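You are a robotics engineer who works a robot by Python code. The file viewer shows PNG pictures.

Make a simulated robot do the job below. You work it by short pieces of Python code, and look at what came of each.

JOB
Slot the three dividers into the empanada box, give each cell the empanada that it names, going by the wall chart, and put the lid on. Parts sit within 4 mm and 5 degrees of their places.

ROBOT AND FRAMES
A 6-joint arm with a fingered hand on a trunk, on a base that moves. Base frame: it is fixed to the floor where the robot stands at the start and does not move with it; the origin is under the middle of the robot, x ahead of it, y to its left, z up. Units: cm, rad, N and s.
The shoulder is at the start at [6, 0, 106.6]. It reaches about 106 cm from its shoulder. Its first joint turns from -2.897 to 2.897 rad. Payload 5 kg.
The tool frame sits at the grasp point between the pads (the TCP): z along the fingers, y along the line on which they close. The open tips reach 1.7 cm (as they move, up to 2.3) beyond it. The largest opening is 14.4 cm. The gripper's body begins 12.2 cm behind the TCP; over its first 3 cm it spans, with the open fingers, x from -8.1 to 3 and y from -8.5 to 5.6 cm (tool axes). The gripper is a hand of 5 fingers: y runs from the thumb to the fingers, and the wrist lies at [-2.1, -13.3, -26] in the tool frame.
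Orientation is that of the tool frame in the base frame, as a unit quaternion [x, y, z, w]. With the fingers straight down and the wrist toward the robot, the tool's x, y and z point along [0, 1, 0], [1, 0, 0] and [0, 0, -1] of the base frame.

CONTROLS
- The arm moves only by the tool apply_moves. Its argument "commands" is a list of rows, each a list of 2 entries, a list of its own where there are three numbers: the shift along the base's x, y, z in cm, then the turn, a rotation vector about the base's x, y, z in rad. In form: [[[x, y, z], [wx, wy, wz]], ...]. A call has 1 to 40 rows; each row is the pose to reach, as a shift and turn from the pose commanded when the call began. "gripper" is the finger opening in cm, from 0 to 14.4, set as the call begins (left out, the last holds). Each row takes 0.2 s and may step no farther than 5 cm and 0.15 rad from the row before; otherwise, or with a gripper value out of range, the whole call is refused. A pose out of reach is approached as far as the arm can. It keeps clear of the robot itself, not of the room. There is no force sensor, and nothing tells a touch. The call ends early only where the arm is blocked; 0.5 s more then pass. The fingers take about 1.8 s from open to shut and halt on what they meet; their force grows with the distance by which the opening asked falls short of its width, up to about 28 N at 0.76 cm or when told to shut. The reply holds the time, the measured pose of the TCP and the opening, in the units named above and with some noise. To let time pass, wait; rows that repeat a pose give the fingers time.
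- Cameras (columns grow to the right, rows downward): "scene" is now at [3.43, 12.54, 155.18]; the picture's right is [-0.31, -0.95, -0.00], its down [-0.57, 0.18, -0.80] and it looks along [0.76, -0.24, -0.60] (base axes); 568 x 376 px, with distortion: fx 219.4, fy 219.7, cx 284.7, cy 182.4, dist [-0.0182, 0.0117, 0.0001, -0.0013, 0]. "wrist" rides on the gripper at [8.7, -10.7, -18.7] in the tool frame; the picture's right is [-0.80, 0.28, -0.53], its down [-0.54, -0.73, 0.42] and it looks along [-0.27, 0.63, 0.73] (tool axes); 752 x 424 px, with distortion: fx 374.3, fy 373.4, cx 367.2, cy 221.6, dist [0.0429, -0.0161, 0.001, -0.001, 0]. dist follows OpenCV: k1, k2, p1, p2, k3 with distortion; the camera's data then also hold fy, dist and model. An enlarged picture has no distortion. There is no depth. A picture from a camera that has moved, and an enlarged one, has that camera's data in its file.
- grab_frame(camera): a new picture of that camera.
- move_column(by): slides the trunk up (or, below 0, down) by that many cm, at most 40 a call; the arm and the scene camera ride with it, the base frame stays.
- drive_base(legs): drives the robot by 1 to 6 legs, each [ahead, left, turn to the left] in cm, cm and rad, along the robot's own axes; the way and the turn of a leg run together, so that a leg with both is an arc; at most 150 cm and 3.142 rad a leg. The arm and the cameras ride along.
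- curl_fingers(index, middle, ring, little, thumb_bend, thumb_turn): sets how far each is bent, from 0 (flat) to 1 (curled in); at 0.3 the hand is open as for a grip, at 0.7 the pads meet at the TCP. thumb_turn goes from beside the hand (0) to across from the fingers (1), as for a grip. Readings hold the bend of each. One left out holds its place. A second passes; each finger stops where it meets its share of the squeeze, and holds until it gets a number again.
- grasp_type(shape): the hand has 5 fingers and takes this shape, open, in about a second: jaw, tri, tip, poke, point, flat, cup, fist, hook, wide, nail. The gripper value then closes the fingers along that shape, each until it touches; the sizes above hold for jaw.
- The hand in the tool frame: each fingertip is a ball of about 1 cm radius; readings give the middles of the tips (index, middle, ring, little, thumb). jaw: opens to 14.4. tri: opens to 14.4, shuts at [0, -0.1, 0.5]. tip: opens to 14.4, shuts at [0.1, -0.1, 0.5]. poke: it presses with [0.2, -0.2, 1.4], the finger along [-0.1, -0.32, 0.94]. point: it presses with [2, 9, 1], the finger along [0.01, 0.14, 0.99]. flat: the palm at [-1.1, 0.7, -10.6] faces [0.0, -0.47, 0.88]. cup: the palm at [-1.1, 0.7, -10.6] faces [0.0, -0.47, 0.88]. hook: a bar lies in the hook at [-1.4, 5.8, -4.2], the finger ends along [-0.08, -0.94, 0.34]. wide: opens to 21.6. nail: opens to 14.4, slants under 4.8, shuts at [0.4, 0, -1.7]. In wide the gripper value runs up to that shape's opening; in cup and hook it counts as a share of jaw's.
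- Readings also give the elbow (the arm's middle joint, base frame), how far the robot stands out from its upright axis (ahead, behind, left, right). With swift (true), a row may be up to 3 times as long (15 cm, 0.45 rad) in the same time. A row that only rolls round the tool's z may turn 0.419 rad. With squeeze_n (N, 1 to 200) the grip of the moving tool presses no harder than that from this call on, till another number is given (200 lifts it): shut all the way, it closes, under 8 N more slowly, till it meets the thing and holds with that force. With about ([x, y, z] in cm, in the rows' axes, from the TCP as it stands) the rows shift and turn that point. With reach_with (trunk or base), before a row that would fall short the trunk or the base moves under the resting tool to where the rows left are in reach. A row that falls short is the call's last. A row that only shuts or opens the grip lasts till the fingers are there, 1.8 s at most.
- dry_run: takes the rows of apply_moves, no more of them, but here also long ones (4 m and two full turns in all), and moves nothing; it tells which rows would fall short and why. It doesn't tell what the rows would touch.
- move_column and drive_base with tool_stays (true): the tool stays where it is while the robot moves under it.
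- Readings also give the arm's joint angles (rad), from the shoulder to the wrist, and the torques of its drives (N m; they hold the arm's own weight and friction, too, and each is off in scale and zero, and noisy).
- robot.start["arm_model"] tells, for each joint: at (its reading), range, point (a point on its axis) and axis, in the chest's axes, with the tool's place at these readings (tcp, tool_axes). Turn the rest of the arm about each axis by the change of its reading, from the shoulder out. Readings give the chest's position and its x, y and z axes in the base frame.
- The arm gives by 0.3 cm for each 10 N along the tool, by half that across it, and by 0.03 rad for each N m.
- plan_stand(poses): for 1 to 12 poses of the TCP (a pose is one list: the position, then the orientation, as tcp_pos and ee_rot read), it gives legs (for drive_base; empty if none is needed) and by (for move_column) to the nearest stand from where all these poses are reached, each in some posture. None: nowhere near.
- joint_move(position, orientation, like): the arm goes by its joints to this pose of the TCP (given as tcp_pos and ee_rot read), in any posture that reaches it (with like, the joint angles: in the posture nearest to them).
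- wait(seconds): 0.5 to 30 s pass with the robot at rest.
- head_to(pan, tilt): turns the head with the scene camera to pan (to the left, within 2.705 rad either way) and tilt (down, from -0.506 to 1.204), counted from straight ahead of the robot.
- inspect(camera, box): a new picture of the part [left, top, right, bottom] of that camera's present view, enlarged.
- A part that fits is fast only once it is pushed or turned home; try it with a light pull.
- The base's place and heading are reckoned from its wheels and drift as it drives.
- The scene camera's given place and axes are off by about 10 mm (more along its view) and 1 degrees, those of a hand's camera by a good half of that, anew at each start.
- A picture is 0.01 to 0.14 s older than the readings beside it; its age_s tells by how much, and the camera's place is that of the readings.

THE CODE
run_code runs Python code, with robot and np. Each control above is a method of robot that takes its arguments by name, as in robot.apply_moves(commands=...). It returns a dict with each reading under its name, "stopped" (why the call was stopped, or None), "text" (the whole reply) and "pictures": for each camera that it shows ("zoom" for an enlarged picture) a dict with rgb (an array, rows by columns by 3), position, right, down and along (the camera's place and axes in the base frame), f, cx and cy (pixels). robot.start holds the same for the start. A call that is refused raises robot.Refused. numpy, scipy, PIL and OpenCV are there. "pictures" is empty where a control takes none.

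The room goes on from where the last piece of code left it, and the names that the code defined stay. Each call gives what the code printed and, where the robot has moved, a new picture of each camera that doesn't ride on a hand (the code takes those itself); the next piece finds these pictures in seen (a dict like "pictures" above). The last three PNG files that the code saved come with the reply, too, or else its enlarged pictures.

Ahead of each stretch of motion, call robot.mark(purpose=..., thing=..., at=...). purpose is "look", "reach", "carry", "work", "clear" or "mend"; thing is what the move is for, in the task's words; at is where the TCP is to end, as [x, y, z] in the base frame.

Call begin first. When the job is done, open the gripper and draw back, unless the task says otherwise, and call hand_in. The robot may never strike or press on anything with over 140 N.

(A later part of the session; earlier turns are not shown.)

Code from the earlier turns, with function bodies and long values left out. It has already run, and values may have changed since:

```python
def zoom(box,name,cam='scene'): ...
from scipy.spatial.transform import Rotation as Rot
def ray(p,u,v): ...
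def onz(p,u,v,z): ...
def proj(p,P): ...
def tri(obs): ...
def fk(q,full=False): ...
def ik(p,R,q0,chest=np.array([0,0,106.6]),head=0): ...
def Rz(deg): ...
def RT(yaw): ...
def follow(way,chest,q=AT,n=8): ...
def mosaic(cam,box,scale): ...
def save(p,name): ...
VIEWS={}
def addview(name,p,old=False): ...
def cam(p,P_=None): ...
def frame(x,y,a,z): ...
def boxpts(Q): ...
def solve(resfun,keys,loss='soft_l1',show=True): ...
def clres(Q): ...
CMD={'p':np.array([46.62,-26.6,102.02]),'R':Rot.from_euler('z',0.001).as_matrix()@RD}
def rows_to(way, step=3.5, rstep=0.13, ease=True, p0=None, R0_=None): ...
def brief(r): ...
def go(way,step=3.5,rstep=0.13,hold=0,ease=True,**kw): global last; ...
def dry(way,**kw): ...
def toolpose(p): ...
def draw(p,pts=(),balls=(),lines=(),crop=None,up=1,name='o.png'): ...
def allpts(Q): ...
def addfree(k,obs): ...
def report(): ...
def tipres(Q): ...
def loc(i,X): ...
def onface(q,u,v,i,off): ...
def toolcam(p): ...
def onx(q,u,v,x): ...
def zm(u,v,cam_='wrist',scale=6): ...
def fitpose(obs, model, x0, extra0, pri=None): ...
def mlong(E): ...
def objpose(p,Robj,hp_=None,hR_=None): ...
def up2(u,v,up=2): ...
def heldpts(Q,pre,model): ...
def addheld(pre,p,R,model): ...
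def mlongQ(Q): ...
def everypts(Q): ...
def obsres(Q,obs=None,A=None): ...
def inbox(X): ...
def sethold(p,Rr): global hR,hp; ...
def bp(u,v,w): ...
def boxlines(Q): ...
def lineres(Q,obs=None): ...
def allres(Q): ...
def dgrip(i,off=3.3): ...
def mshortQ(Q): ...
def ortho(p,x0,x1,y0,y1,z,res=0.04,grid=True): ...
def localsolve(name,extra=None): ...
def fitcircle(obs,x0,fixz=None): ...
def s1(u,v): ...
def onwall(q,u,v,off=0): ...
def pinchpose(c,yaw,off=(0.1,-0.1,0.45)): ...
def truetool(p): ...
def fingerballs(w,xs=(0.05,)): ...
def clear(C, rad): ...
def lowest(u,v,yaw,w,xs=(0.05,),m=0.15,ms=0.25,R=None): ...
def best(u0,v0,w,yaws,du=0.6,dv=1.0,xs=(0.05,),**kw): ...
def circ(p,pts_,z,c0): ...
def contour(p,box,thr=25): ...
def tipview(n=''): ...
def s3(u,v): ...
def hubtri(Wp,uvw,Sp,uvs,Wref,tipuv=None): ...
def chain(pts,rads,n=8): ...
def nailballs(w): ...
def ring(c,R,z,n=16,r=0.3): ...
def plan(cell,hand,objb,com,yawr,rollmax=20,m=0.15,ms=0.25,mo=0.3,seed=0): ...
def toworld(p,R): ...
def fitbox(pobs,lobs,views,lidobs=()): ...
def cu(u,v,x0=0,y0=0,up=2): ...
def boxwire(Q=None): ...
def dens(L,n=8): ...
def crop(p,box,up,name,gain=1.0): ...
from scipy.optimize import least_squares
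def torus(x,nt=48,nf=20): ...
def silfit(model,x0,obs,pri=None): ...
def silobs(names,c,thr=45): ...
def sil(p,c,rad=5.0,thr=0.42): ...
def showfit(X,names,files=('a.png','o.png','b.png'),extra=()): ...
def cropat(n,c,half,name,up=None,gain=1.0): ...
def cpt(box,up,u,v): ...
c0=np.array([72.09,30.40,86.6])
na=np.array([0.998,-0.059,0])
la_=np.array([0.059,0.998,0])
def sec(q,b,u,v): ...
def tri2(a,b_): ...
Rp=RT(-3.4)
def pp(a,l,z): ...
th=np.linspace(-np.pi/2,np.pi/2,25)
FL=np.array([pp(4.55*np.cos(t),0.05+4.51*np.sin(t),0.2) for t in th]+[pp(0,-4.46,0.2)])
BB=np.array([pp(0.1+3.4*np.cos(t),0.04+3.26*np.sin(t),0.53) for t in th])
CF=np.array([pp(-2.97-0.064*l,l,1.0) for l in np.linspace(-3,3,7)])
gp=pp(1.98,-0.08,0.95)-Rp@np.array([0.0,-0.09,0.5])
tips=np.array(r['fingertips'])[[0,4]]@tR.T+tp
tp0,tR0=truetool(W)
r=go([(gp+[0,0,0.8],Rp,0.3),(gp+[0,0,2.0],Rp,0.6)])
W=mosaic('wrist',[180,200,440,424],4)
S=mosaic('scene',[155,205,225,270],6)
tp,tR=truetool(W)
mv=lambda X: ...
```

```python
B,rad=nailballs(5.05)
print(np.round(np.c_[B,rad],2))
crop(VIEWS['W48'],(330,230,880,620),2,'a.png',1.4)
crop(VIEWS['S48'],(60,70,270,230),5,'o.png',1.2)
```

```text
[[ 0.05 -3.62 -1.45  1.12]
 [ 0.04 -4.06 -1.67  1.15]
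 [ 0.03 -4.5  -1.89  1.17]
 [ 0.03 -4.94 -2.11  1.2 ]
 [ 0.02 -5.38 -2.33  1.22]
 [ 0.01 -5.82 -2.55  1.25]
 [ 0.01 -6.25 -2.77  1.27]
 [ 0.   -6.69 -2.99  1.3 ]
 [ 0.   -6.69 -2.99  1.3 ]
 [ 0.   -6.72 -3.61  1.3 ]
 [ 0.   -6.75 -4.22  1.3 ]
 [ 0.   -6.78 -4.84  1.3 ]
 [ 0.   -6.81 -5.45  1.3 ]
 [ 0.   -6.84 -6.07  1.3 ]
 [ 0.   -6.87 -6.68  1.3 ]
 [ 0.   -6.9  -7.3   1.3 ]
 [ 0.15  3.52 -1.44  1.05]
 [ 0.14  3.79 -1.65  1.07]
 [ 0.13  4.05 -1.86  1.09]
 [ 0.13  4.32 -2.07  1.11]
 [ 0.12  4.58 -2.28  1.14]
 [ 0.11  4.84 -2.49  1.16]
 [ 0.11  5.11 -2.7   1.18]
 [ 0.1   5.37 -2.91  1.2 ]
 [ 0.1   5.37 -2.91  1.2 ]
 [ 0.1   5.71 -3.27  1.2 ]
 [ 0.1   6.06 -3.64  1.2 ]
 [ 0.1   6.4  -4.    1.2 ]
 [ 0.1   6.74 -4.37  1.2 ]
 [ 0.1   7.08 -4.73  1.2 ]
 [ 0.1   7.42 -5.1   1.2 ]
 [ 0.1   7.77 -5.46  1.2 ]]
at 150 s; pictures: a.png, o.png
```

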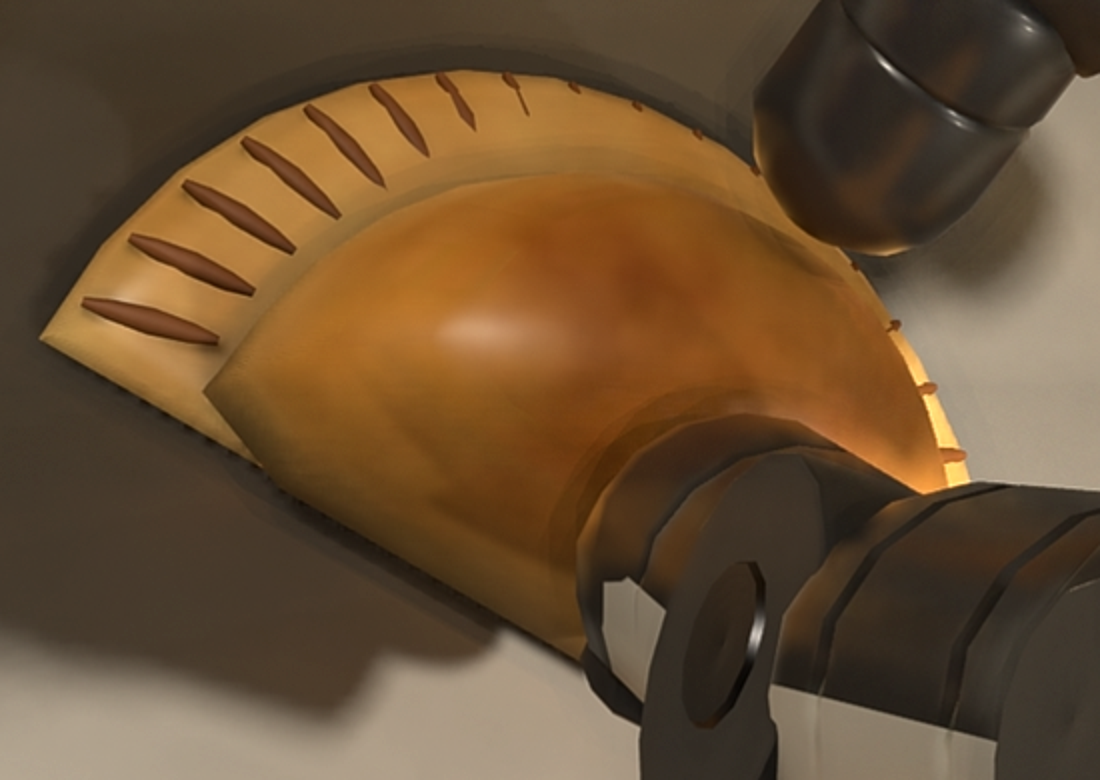

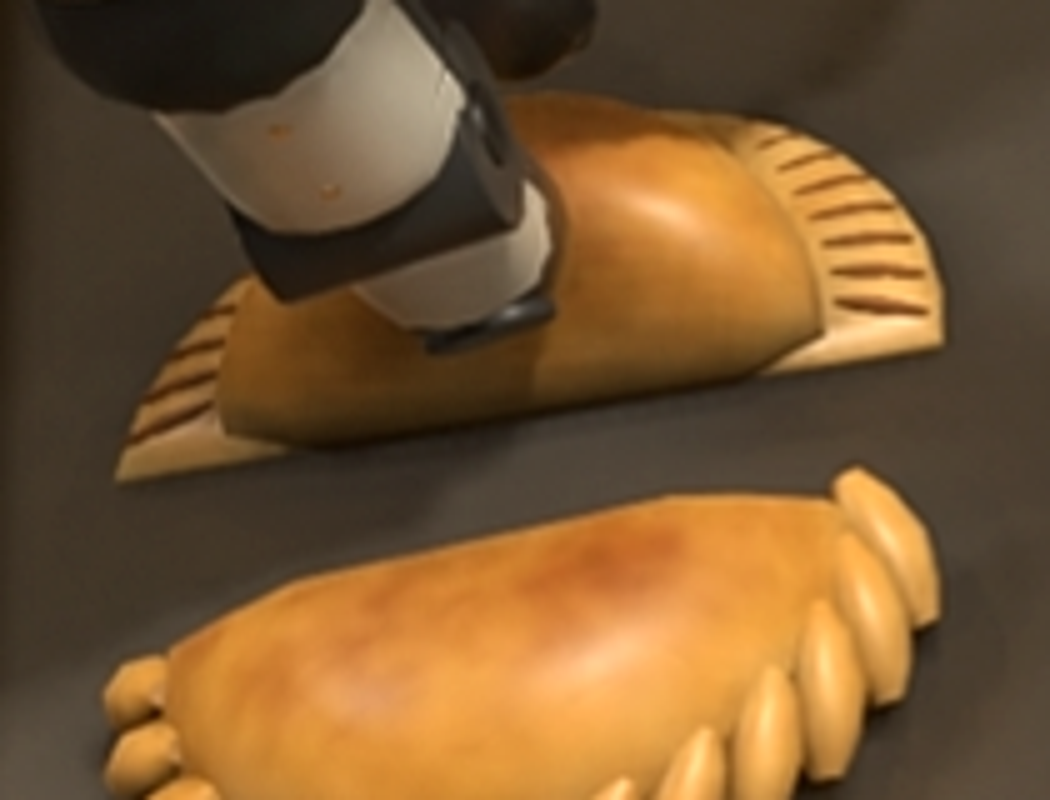

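```python
pcur=CMD['p'].copy()
pe=pcur+na*2.35+[0,0,-0.8]
robot.mark(purpose="mend",thing="pollo empanada",at=[float(x) for x in pe])
r=go([(pcur+na*0.6+[0,0,-0.6],Rp,0.45),(pe,Rp,0.6)],gripper=3.7)
r=go([(pe+na*0.2+[0,0,3.3],Rp,1.6)],gripper=4.6)
r=robot.grasp_type(shape='nail'); last=r
print(r['gripper_width'],r['fingertips'],r['time_s'])
W=mosaic('wrist',[120,160,460,424],3); addview('W49',W)
S=mosaic('scene',[155,200,225,265],6); addview('S49',S)
draw(W,lines=[FL+na*2.7,BB+na*2.7,CF],name='a.png'); draw(S,lines=[FL+na*2.7,BB+na*2.7,CF],name='o.png',up=2)
```

```text
t 152.0 stop None tcp [76.64, 30.1, 89.18] cmd [76.5  30.06 89.25] rot err [0.0, 0.003, 0.001] w 3.42 
  q [-0.541, 0.361, 0.0, 1.627, -0.775, 0.792, 0.757] tau [0.26, -28.07, 1.56, -17.67, -0.98, -1.59, 0.28] chest [9.78, 0.21, 96.51] 
  tips [[0.01, 2.83, 0.57], [-1.19, -0.52, -6.71], [-3.53, -0.96, -7.97], [-5.11, -1.16, -8.81], [0.04, -3.01, 0.43]] bend [0.59, 0.93, 0.95, 0.96, 0.6, 1.0]
t 153.1 stop None tcp [76.77, 30.08, 92.43] cmd [76.7  30.05 92.55] rot err [0.0, 0.003, 0.001] w 4.52 
  q [-0.541, 0.34, 0.0, 1.573, -0.752, 0.866, 0.677] tau [1.33, -27.57, 1.32, -18.08, -0.95, -1.53, 0.15] chest [9.78, 0.21, 96.51] 
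  tips [[-0.07, 3.32, 0.6], [-1.19, -0.52, -6.71], [-3.53, -0.96, -7.97], [-5.11, -1.16, -8.81], [-0.09, -3.42, 0.37]] bend [0.57, 0.93, 0.95, 0.96, 0.57, 1.0]
13.04 [[0.02, 8.09, 0.49], [-1.19, -0.52, -6.71], [-3.53, -0.96, -7.97], [-5.11, -1.16, -8.81], [-0.04, -8.06, 0.26]] 154.0
at 155 s; pictures: scene, a.png, o.png
```

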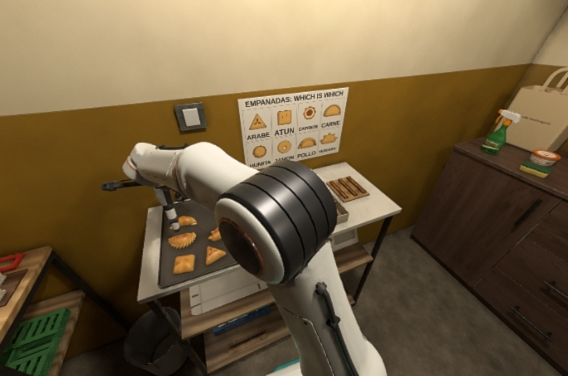

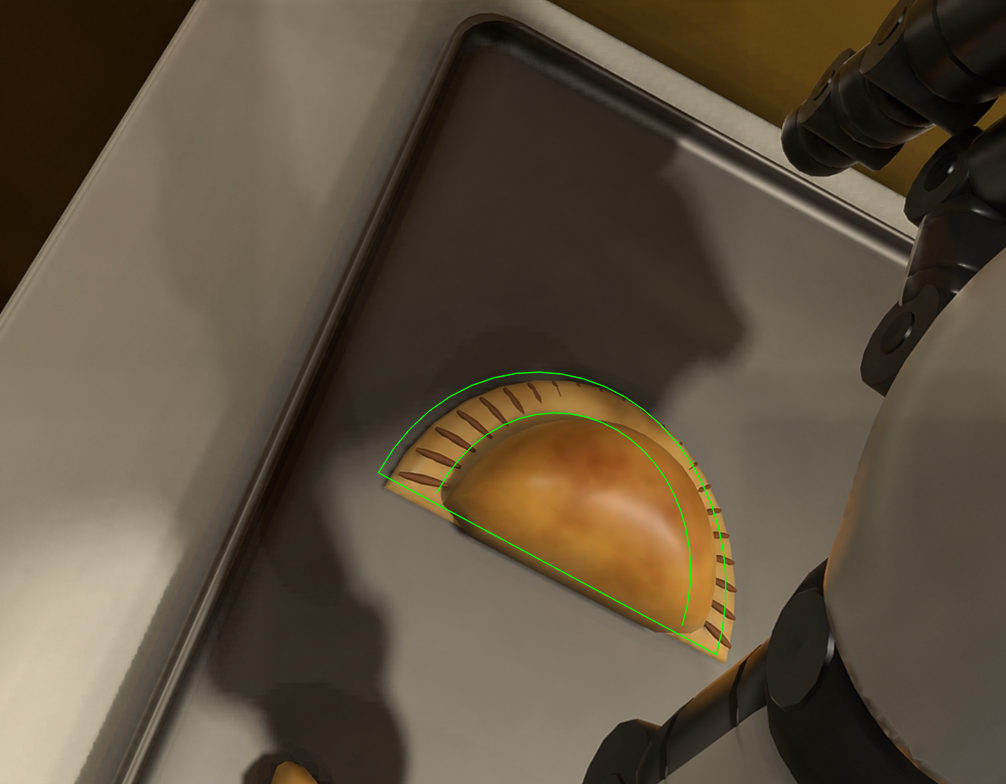

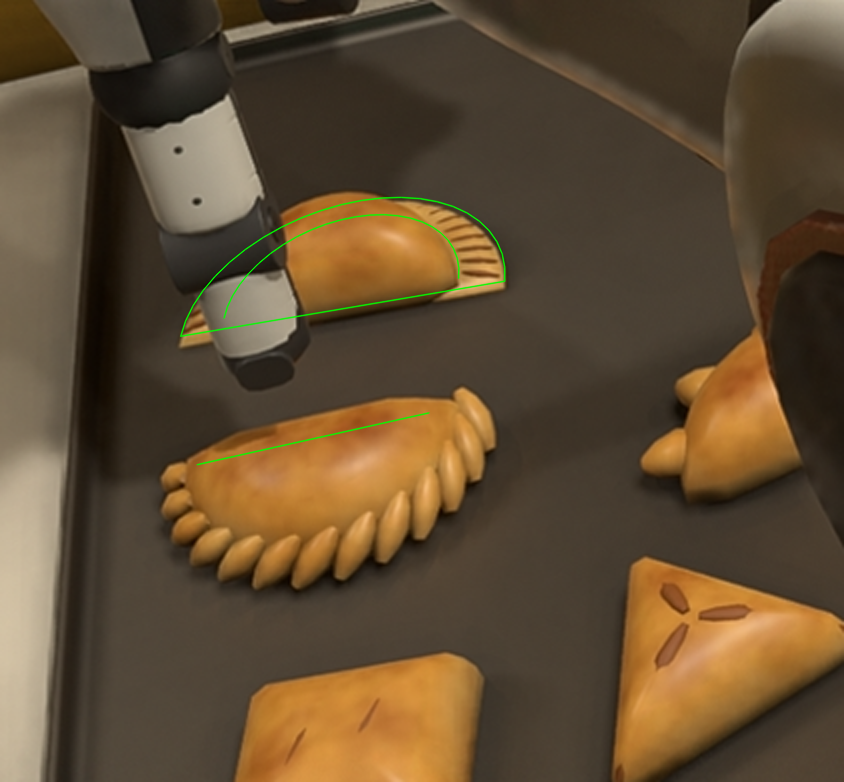

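```python
qS=cam(VIEWS['S49']); qW=cam(VIEWS['W49'])
for nm,a,b_ in [('flL',(179/2-.25,347/2-.25),(383,487)),('flR',(504/2-.25,289/2-.25),(726,661))]:
    for X in (onz(qS,*a,86.76),onz(qW,*b_,86.76)): print(nm,np.round([(X-c0)@na,(X-c0)@la_],2))
gp2=pp(4.8,-0.08,0); gp2[2]=85.9
robot.mark(purpose="reach",thing="pollo empanada",at=[float(x) for x in gp2])
h1=gp2-na*0.3; h1[2]=91.4
r=go([(h1,Rp,0.25)],gripper=5.05,squeeze_n=200,hold=1)
if abs(r['fingertips'][4][1])<4.1 and r['fingertips'][4][2]<-0.7:
    h2=gp2-na*0.3; h2[2]=87.6
    r=go([(h2,Rp,1.2)])
W=mosaic('wrist',[160,180,440,424],4); addview('W50',W)
S=mosaic('scene',[155,200,225,265],6); addview('S50',S)
draw(W,lines=[FL+na*2.35,BB+na*2.35,CF],name='a.png'); draw(S,lines=[FL+na*2.35,BB+na*2.35,CF],name='o.png',up=2)
tp,tR=truetool(W); tips=np.array(r['fingertips'])[[0,4]]@tR.T+tp
print('tips a,l,z',[np.round([(t-c0)@na,(t-c0)@la_,t[2]-86.6],2) for t in tips])
```

```text
flL [2.29 4.54]
flL [2.49 4.31]
flR [ 2.4  -4.46]
flR [ 2.68 -4.79]
t 157.0 stop None tcp [76.69, 30.18, 91.35] cmd [76.58 30.05 91.4 ] rot err [0.0, 0.003, 0.001] w 5.09 
  q [-0.541, 0.346, 0.0, 1.592, -0.759, 0.841, 0.703] tau [0.76, -27.48, 1.7, -17.8, -1.04, -1.55, 0.21] chest [9.78, 0.21, 96.51] 
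  tips [[0.05, 3.61, -1.46], [-1.19, -0.52, -6.71], [-3.53, -0.96, -7.97], [-5.11, -1.16, -8.81], [0.09, -3.71, -1.47]] bend [0.64, 0.93, 0.95, 0.96, 0.48, 1.0]
t 158.5 stop None tcp [76.56, 30.09, 87.71] cmd [76.58 30.05 87.6 ] rot err [0.0, 0.003, 0.001] w 5.05 
  q [-0.541, 0.375, 0.0, 1.646, -0.789, 0.759, 0.796] tau [-0.1, -28.25, 1.32, -17.33, -0.95, -1.49, 0.27] chest [9.78, 0.21, 96.51] 
  tips [[0.2, 3.63, -1.39], [-1.19, -0.52, -6.71], [-3.53, -0.96, -7.97], [-5.11, -1.16, -8.81], [0.09, -3.71, -1.47]] bend [0.64, 0.93, 0.95, 0.96, 0.46, 1.0]
tips a,l,z [array([8.14, 0.13, 2.5 ]), array([0.8 , 0.01, 2.58])]
at 158 s; pictures: scene, a.png, o.png
```

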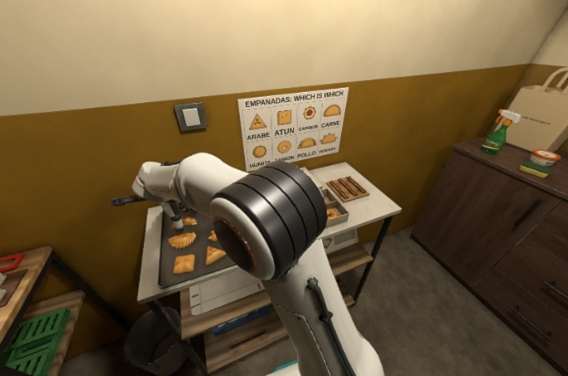

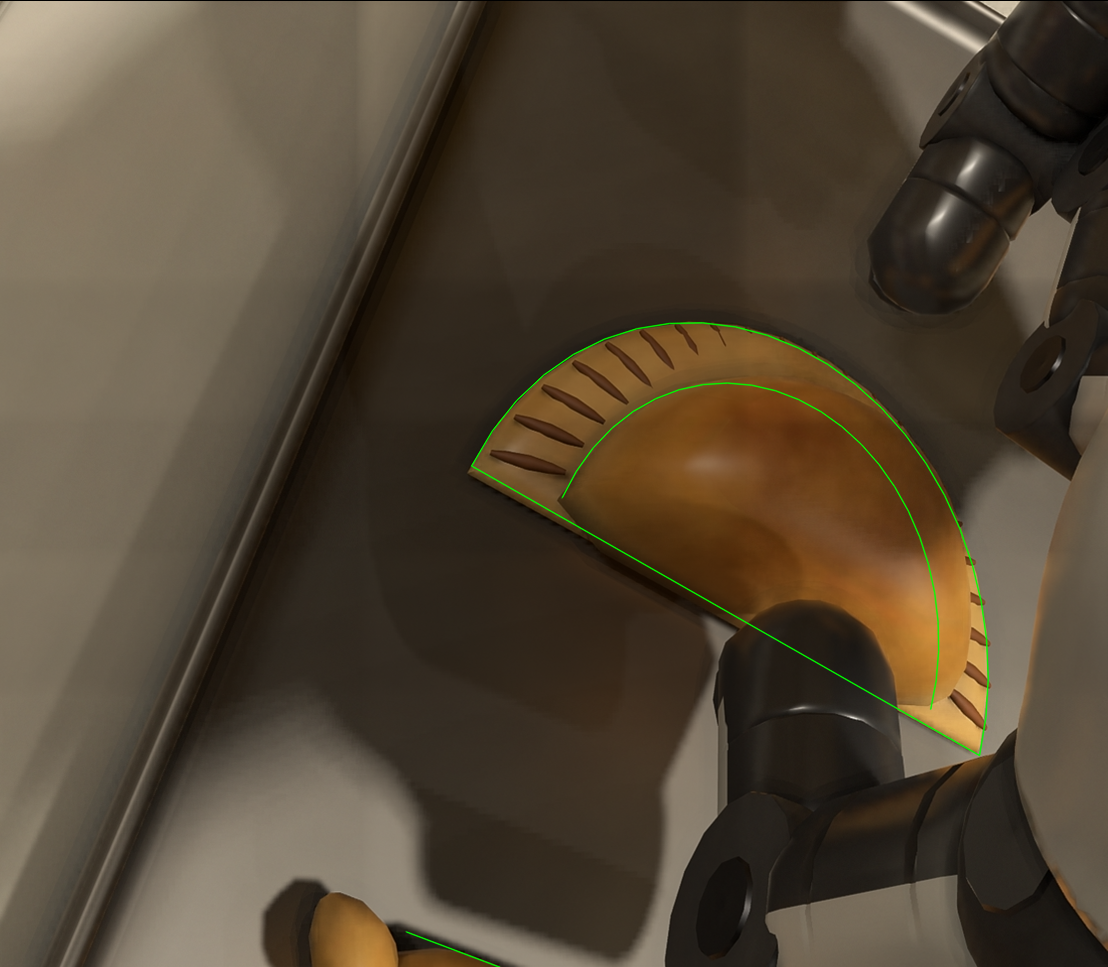

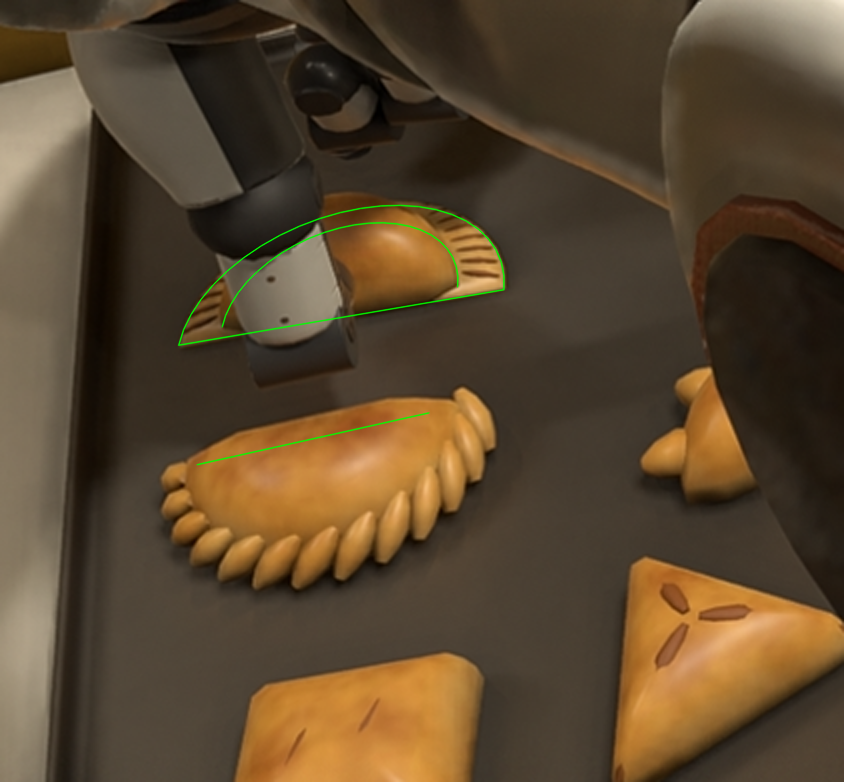

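```python
gp2=pp(4.8,-0.12,0); gp2[2]=85.9
r=go([(gp2-na*0.05+[0,0,0.6],Rp,0.6),(gp2,Rp,0.3)])
W=mosaic('wrist',[160,180,440,424],4); addview('W51',W)
S=mosaic('scene',[155,200,225,265],6); addview('S51',S)
draw(W,lines=[FL+na*2.35,BB+na*2.35,CF],name='a.png'); draw(S,lines=[FL+na*2.35,BB+na*2.35,CF],name='o.png',up=2)
tp,tR=truetool(W); tips=np.array(r['fingertips'])[[0,4]]@tR.T+tp
print('tips a,l,z',[np.round([(t-c0)@na,(t-c0)@la_,t[2]-86.6],2) for t in tips])
```

```text
t 159.8 stop None tcp [77.15, 29.88, 86.1] cmd [76.87 30.   85.9 ] rot err [-0.0, -0.003, -0.0] w 4.99 
  q [-0.536, 0.401, 0.0, 1.651, -0.803, 0.723, 0.831] tau [1.47, -26.01, 1.09, -15.81, -0.75, -0.98, 0.05] chest [9.76, 0.21, 96.52] 
  tips [[0.16, 3.47, -1.41], [-1.19, -0.52, -6.71], [-3.53, -0.96, -7.97], [-5.11, -1.16, -8.81], [0.09, -3.71, -1.47]] bend [0.65, 0.93, 0.95, 0.96, 0.46, 1.0]
tips a,l,z [array([ 8.52, -0.16,  0.99]), array([ 1.35, -0.24,  1.03])]
at 160 s; pictures: scene, a.png, o.png
```

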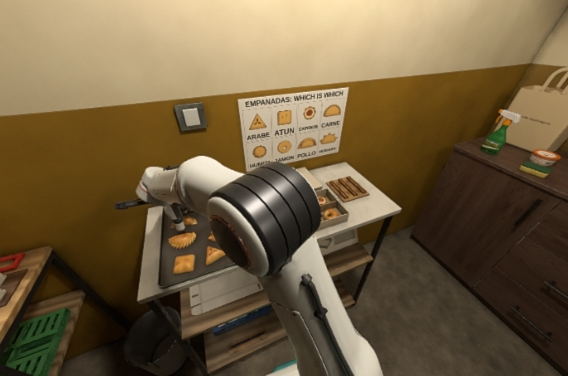

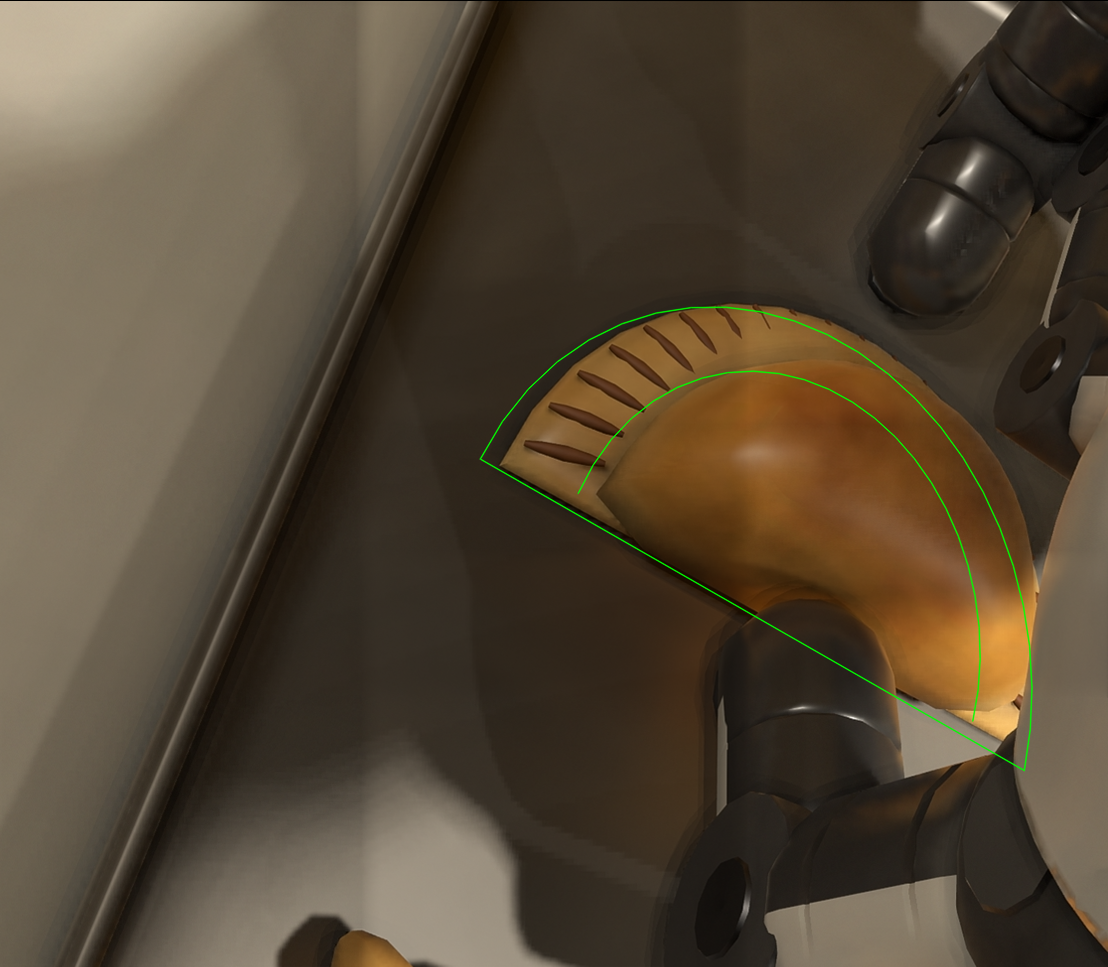

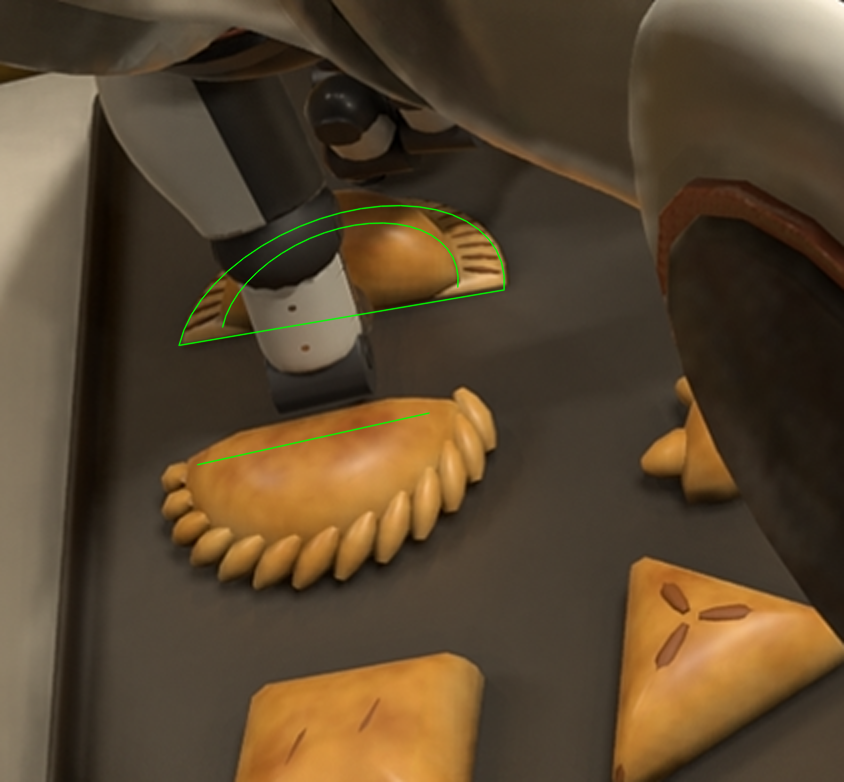

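```python
gp3=gp2+[0,0,-0.12]
r=go([(gp3,Rp,0.12)],gripper=2.6,squeeze_n=8,hold=5)
W=mosaic('wrist',[160,180,440,424],4); addview('W52',W)
S=mosaic('scene',[155,200,225,265],6); addview('S52',S)
draw(W,lines=[FL+na*2.35,BB+na*2.35,CF],name='a.png'); draw(S,lines=[FL+na*2.35,BB+na*2.35,CF],name='o.png',up=2)
tp,tR=truetool(W); tips=np.array(r['fingertips'])[[0,4]]@tR.T+tp
print('tips a,l,z',[np.round([(t-c0)@na,(t-c0)@la_,t[2]-86.6],2) for t in tips])
```

```text
t 161.4 stop None tcp [77.02, 30.0, 85.86] cmd [76.87 30.   85.78] rot err [-0.001, -0.001, -0.0] w 4.05 
  q [-0.536, 0.403, 0.0, 1.653, -0.806, 0.721, 0.84] tau [0.37, -26.81, 1.3, -16.4, -0.58, -1.16, 0.09] chest [9.78, 0.21, 96.51] 
  tips [[0.33, 2.99, -1.71], [-1.2, -0.52, -8.17], [-3.48, -0.85, -9.13], [-5.2, -0.9, -9.93], [0.17, -3.13, -1.7]] bend [0.7, 1.0, 1.0, 1.0, 0.48, 1.0]
tips a,l,z [array([8.1 , 0.09, 0.88]), array([ 1.98, -0.08,  0.86])]
at 161 s; pictures: scene, a.png, o.png
```

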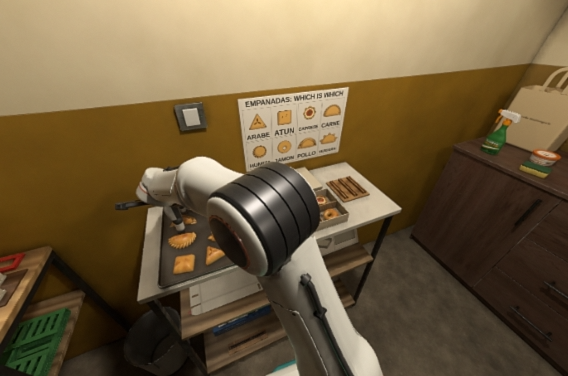

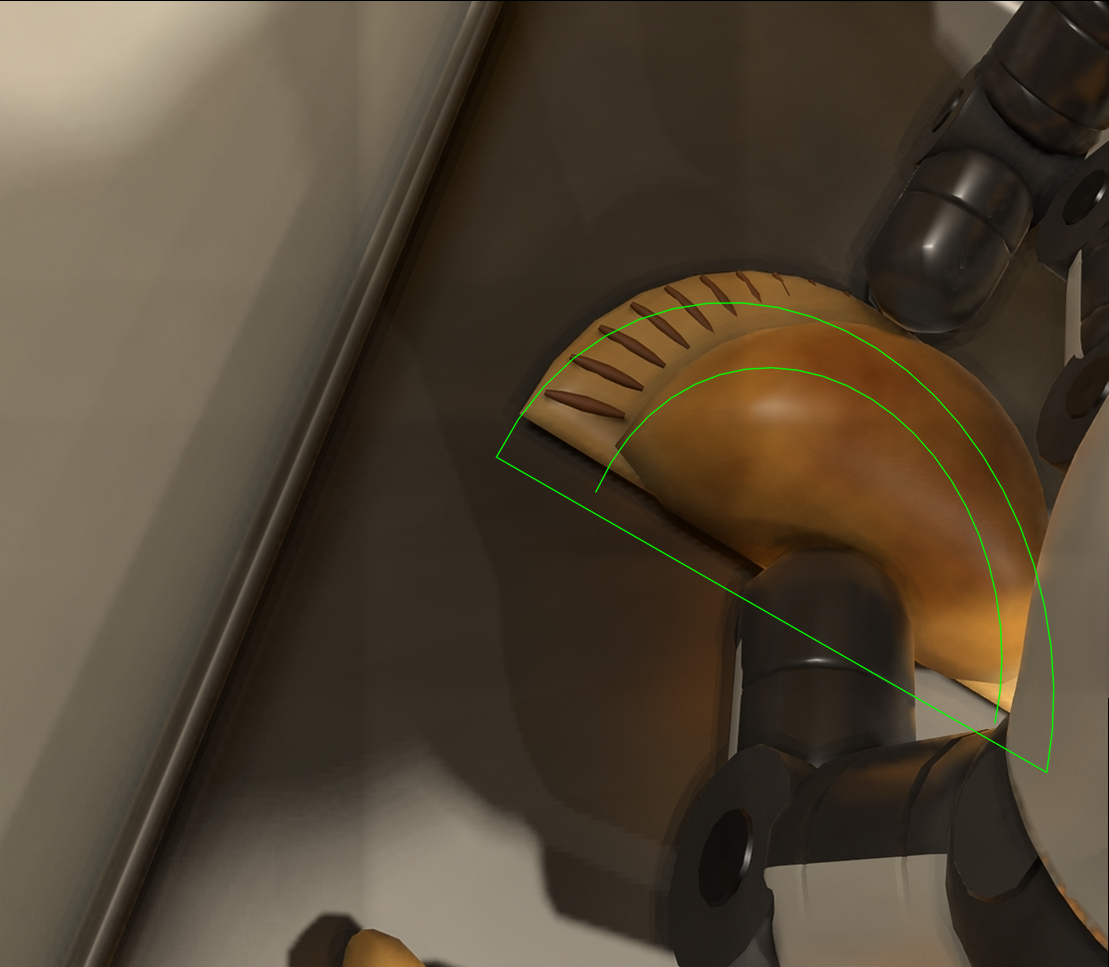

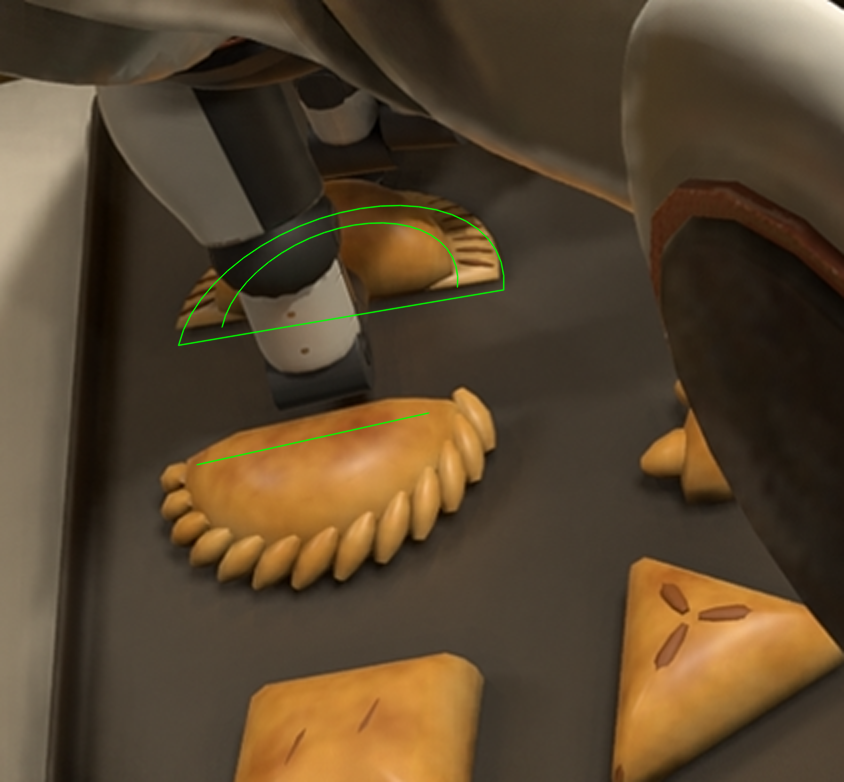

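```python
robot.mark(purpose="carry",thing="pollo empanada",at=[float(x) for x in bp(3.85,0,3.0)])
tp0,tR0=truetool(W)
r=go([(gp3+[0,0,0.9],Rp,0.3),(gp3+[0,0,2.2],Rp,0.6)])
W=mosaic('wrist',[160,180,440,424],4); addview('W53',W)
S=mosaic('scene',[155,200,225,265],6); addview('S53',S)
tp,tR=truetool(W)
mv=lambda X:((X+na*3.0-tp0)@tR0)@tR.T+tp
draw(W,lines=[mv(FL),mv(BB),CF],name='a.png'); draw(S,lines=[mv(FL),mv(BB),CF],name='o.png',up=2)
```

```text
t 163.3 stop None tcp [76.92, 29.94, 87.94] cmd [76.87 30.   87.98] rot err [0.0, 0.0, 0.001] w 3.06 
  q [-0.538, 0.379, 0.0, 1.632, -0.782, 0.766, 0.782] tau [0.72, -28.04, 1.72, -18.36, -0.86, -1.52, 0.15] chest [9.78, 0.21, 96.51] 
  tips [[0.37, 2.37, -1.67], [-1.21, -0.28, -8.33], [-3.5, -0.64, -9.33], [-5.2, -0.83, -9.94], [0.24, -2.7, -1.76]] bend [0.72, 1.0, 1.0, 1.0, 0.48, 1.0]
at 163 s; pictures: scene, a.png, o.png
```

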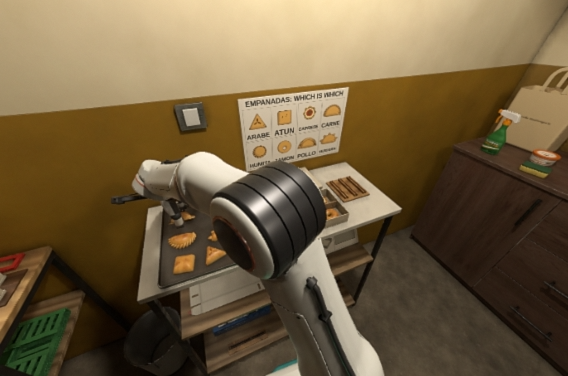

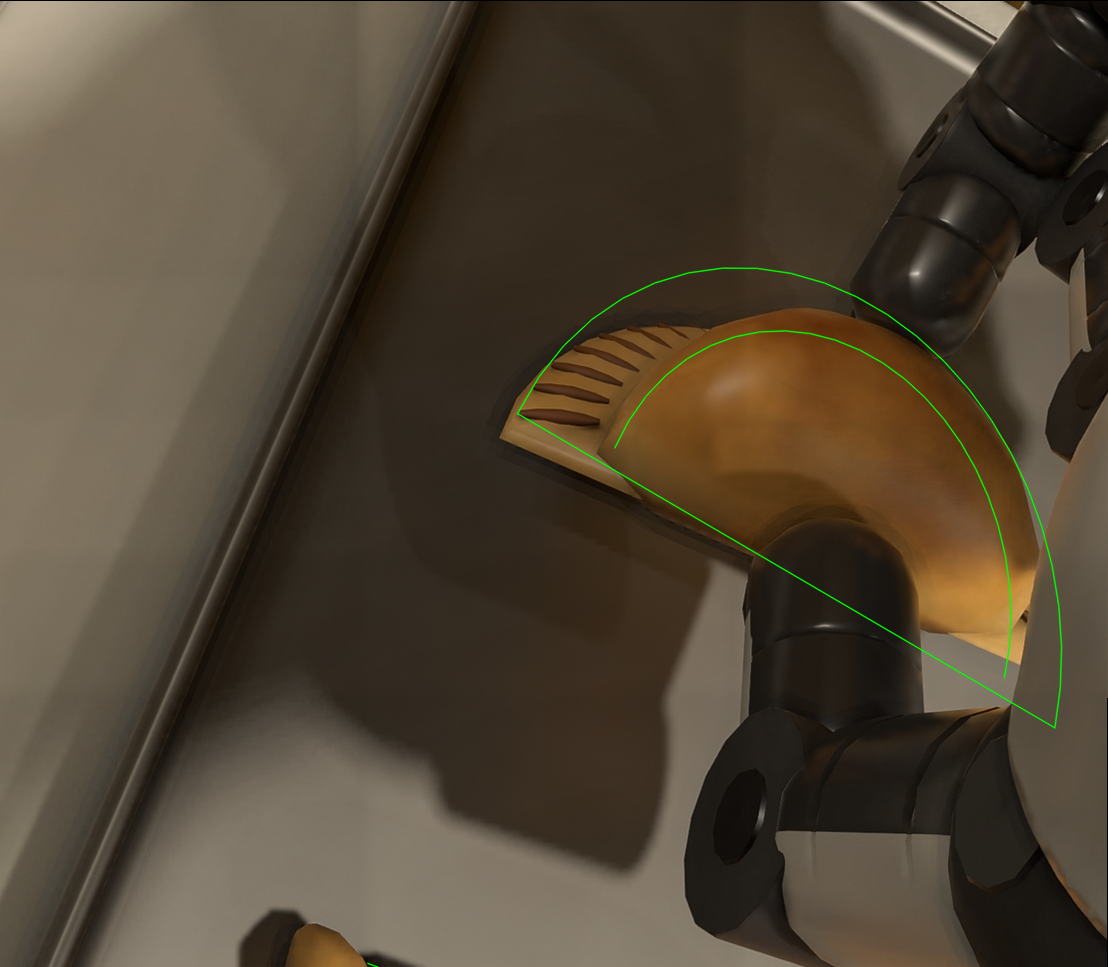

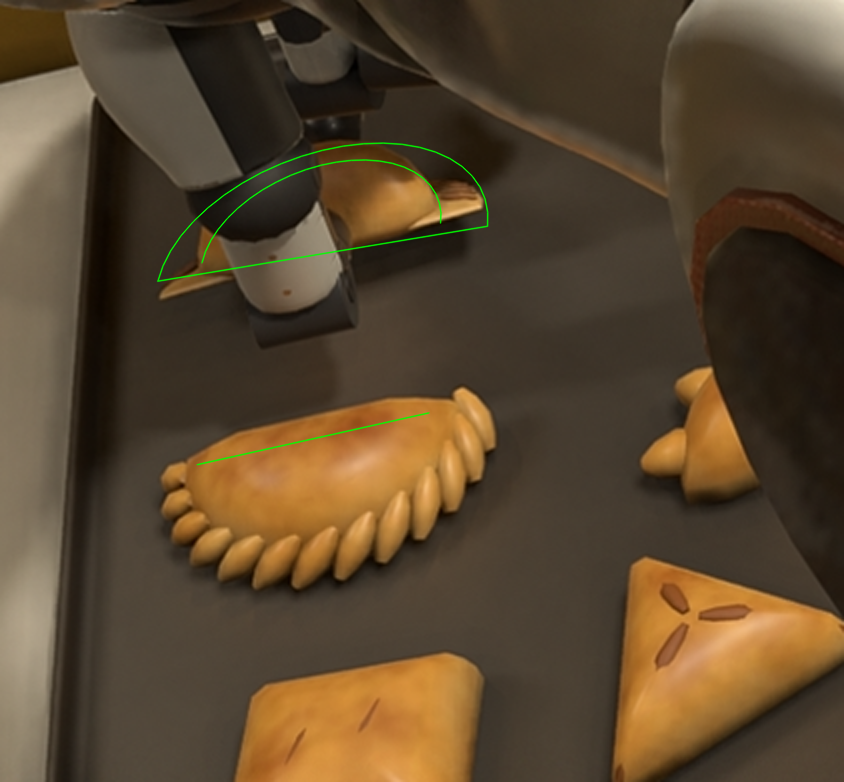

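```python
r=go([(gp3+[0,0,3.4],Rp,0.4)])
W=mosaic('wrist',[160,180,440,424],4); addview('W54',W)
S=mosaic('scene',[155,200,225,265],6); addview('S54',S)
draw(W,name='a.png'); crop(S,(50,20,300,200),4,'o.png',1.2)
```

```text
t 164.6 stop None tcp [76.93, 30.08, 89.08] cmd [76.87 30.   89.18] rot err [0.0, 0.0, 0.001] w 2.9 
  q [-0.538, 0.37, 0.0, 1.614, -0.773, 0.791, 0.752] tau [1.17, -27.91, 1.13, -18.13, -0.81, -1.47, 0.2] chest [9.79, 0.21, 96.51] 
  tips [[0.42, 2.42, -1.6], [-1.21, -0.28, -8.33], [-3.5, -0.64, -9.33], [-5.2, -0.83, -9.94], [0.24, -2.7, -1.76]] bend [0.72, 1.0, 1.0, 1.0, 0.48, 1.0]
at 165 s; pictures: scene, a.png, o.png
```

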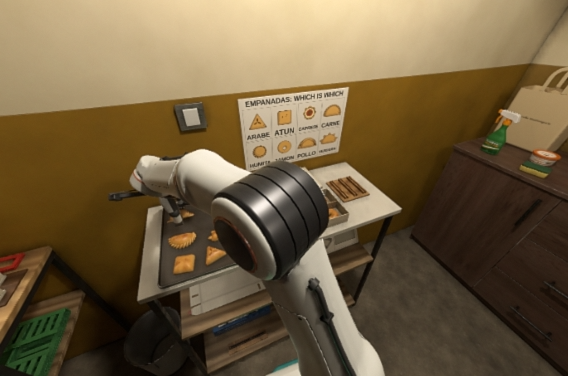

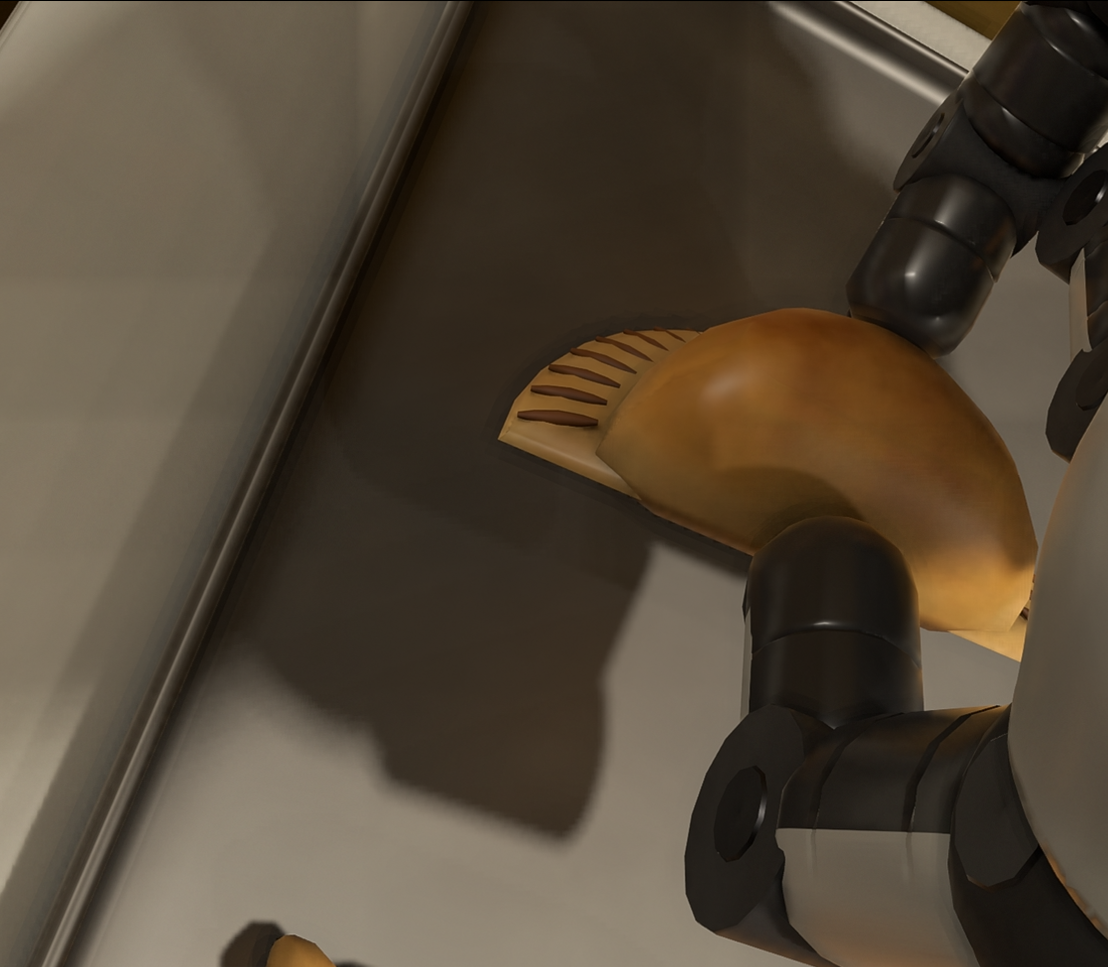

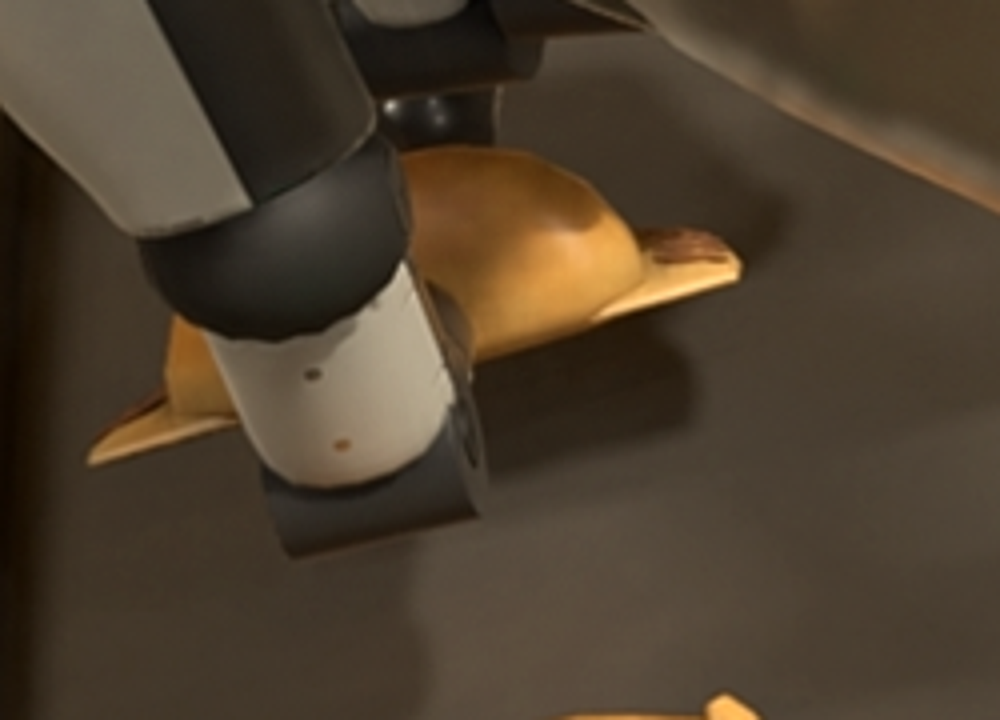

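```python
q52=cam(VIEWS['W52']); q54=cam(VIEWS['W54']); s54=cam(VIEWS['S54'])
A=[((521,413),0.17),((616,444),0.53),((546,393),0.33),((572,357),0.33),((600,327),0.33),((633,304),0.33),((667,288),0.33),((624,414),0.48),((643,387),0.48),((664,366),0.48),((688,346),0.48)]
Bq=[(499,438),(597,453),(518,415),(531,388),(550,366),(573,350),(598,337),(598,424),(607,403),(620,385),(636,372)]
M=np.array([onz(q52,*uv,86.6+z) for uv,z in A])
e2=onz(q52,1008,712,86.77)
ly=M[0]-e2; ly[2]=0; ly/=np.linalg.norm(ly); lx=np.cross(ly,[0,0,1]); o=M[0]-ly*4.51; o[2]=86.6
F=np.stack([lx,ly,[0,0,1]],1); Mo=(M-o)@F; print(np.round(Mo,2))
def res(x):
    R_=Rot.from_rotvec(x[3:]).as_matrix(); X=Mo@R_.T+x[:3]
    out=[(proj(q54,X)-np.array(Bq)).ravel()/4]
    C=np.array([[0,4.51,0.17],[0,-4.51,0.17]])@R_.T+x[:3]
    out.append((proj(s54,C)-np.array([cpt([50,20],4,87,464),cpt([50,20],4,738,279)])).ravel()/2)
    # arbitrary point on the straight edge in the wrist picture
    E=proj(q54,C); d=E[1]-E[0]; d/=np.linalg.norm(d); out.append([np.cross(d,np.array([1020,661])-E[0])/4])
    return np.concatenate(out)
s=least_squares(res,np.r_[o+[0,0,3.4],0,0.5,0]); print(s.x,np.abs(s.fun).max(),s.fun.round(1))
tp,tR=truetool(VIEWS['W54'])
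Ro=Rot.from_rotvec(s.x[3:]).as_matrix()
po_t=(s.x[:3]-tp)@tR; Ro_t=tR.T@Ro
print('origin in tool',po_t,'\naxes in tool\n',Ro_t, Rot.from_matrix(Ro).as_euler('ZYX',degrees=True))
FLo=np.array([[4.55*np.cos(t),4.51*np.sin(t),0.2] for t in th]+[[0,-4.51,0.2]])
print('flange in tool',np.round((FLo@Ro_t.T+po_t)[[0,6,12,18,24]],2))
draw(VIEWS['W54'],lines=[FLo@Ro.T+s.x[:3]],name='a.png'); draw(VIEWS['S54'],lines=[FLo@Ro.T+s.x[:3]],name='o.png',up=2)
```

```text
[[0.   4.51 0.17]
 [0.14 3.3  0.53]
 [0.34 4.37 0.33]
 [0.98 4.29 0.33]
 [1.59 4.13 0.33]
 [2.17 3.86 0.33]
 [2.7  3.53 0.33]
 [0.59 3.36 0.48]
 [1.08 3.28 0.48]
 [1.52 3.14 0.48]
 [1.99 2.95 0.48]]
[75.03 30.4  89.96 -0.09  0.43  0.01] 1.1810527316868047 [ 0.  -0.1  0.1 -1.2  0.1  0.3  0.4  0.   0.  -0.3  0.1 -0.7  0.3 -0.6 -0.5  0.6 -0.3  0.6 -0.3  1.1 -0.3  0.5  0.1 -0.6  0.2 -0.4 -0. ]
origin in tool [ 0.27 -1.96 -0.75] 
axes in tool
 [[ 0.04  0.99  0.11]
 [ 0.91 -0.09  0.41]
 [ 0.42  0.09 -0.9 ]] [-0.75 24.81 -5.38]
flange in tool [[-4.18 -1.49 -1.32]
 [-2.74  1.31  0.15]
 [ 0.48  2.25  0.98]
 [ 3.59  0.77  0.7 ]
 [ 4.77 -2.26 -0.54]]
at 165 s; pictures: a.png, o.png
```

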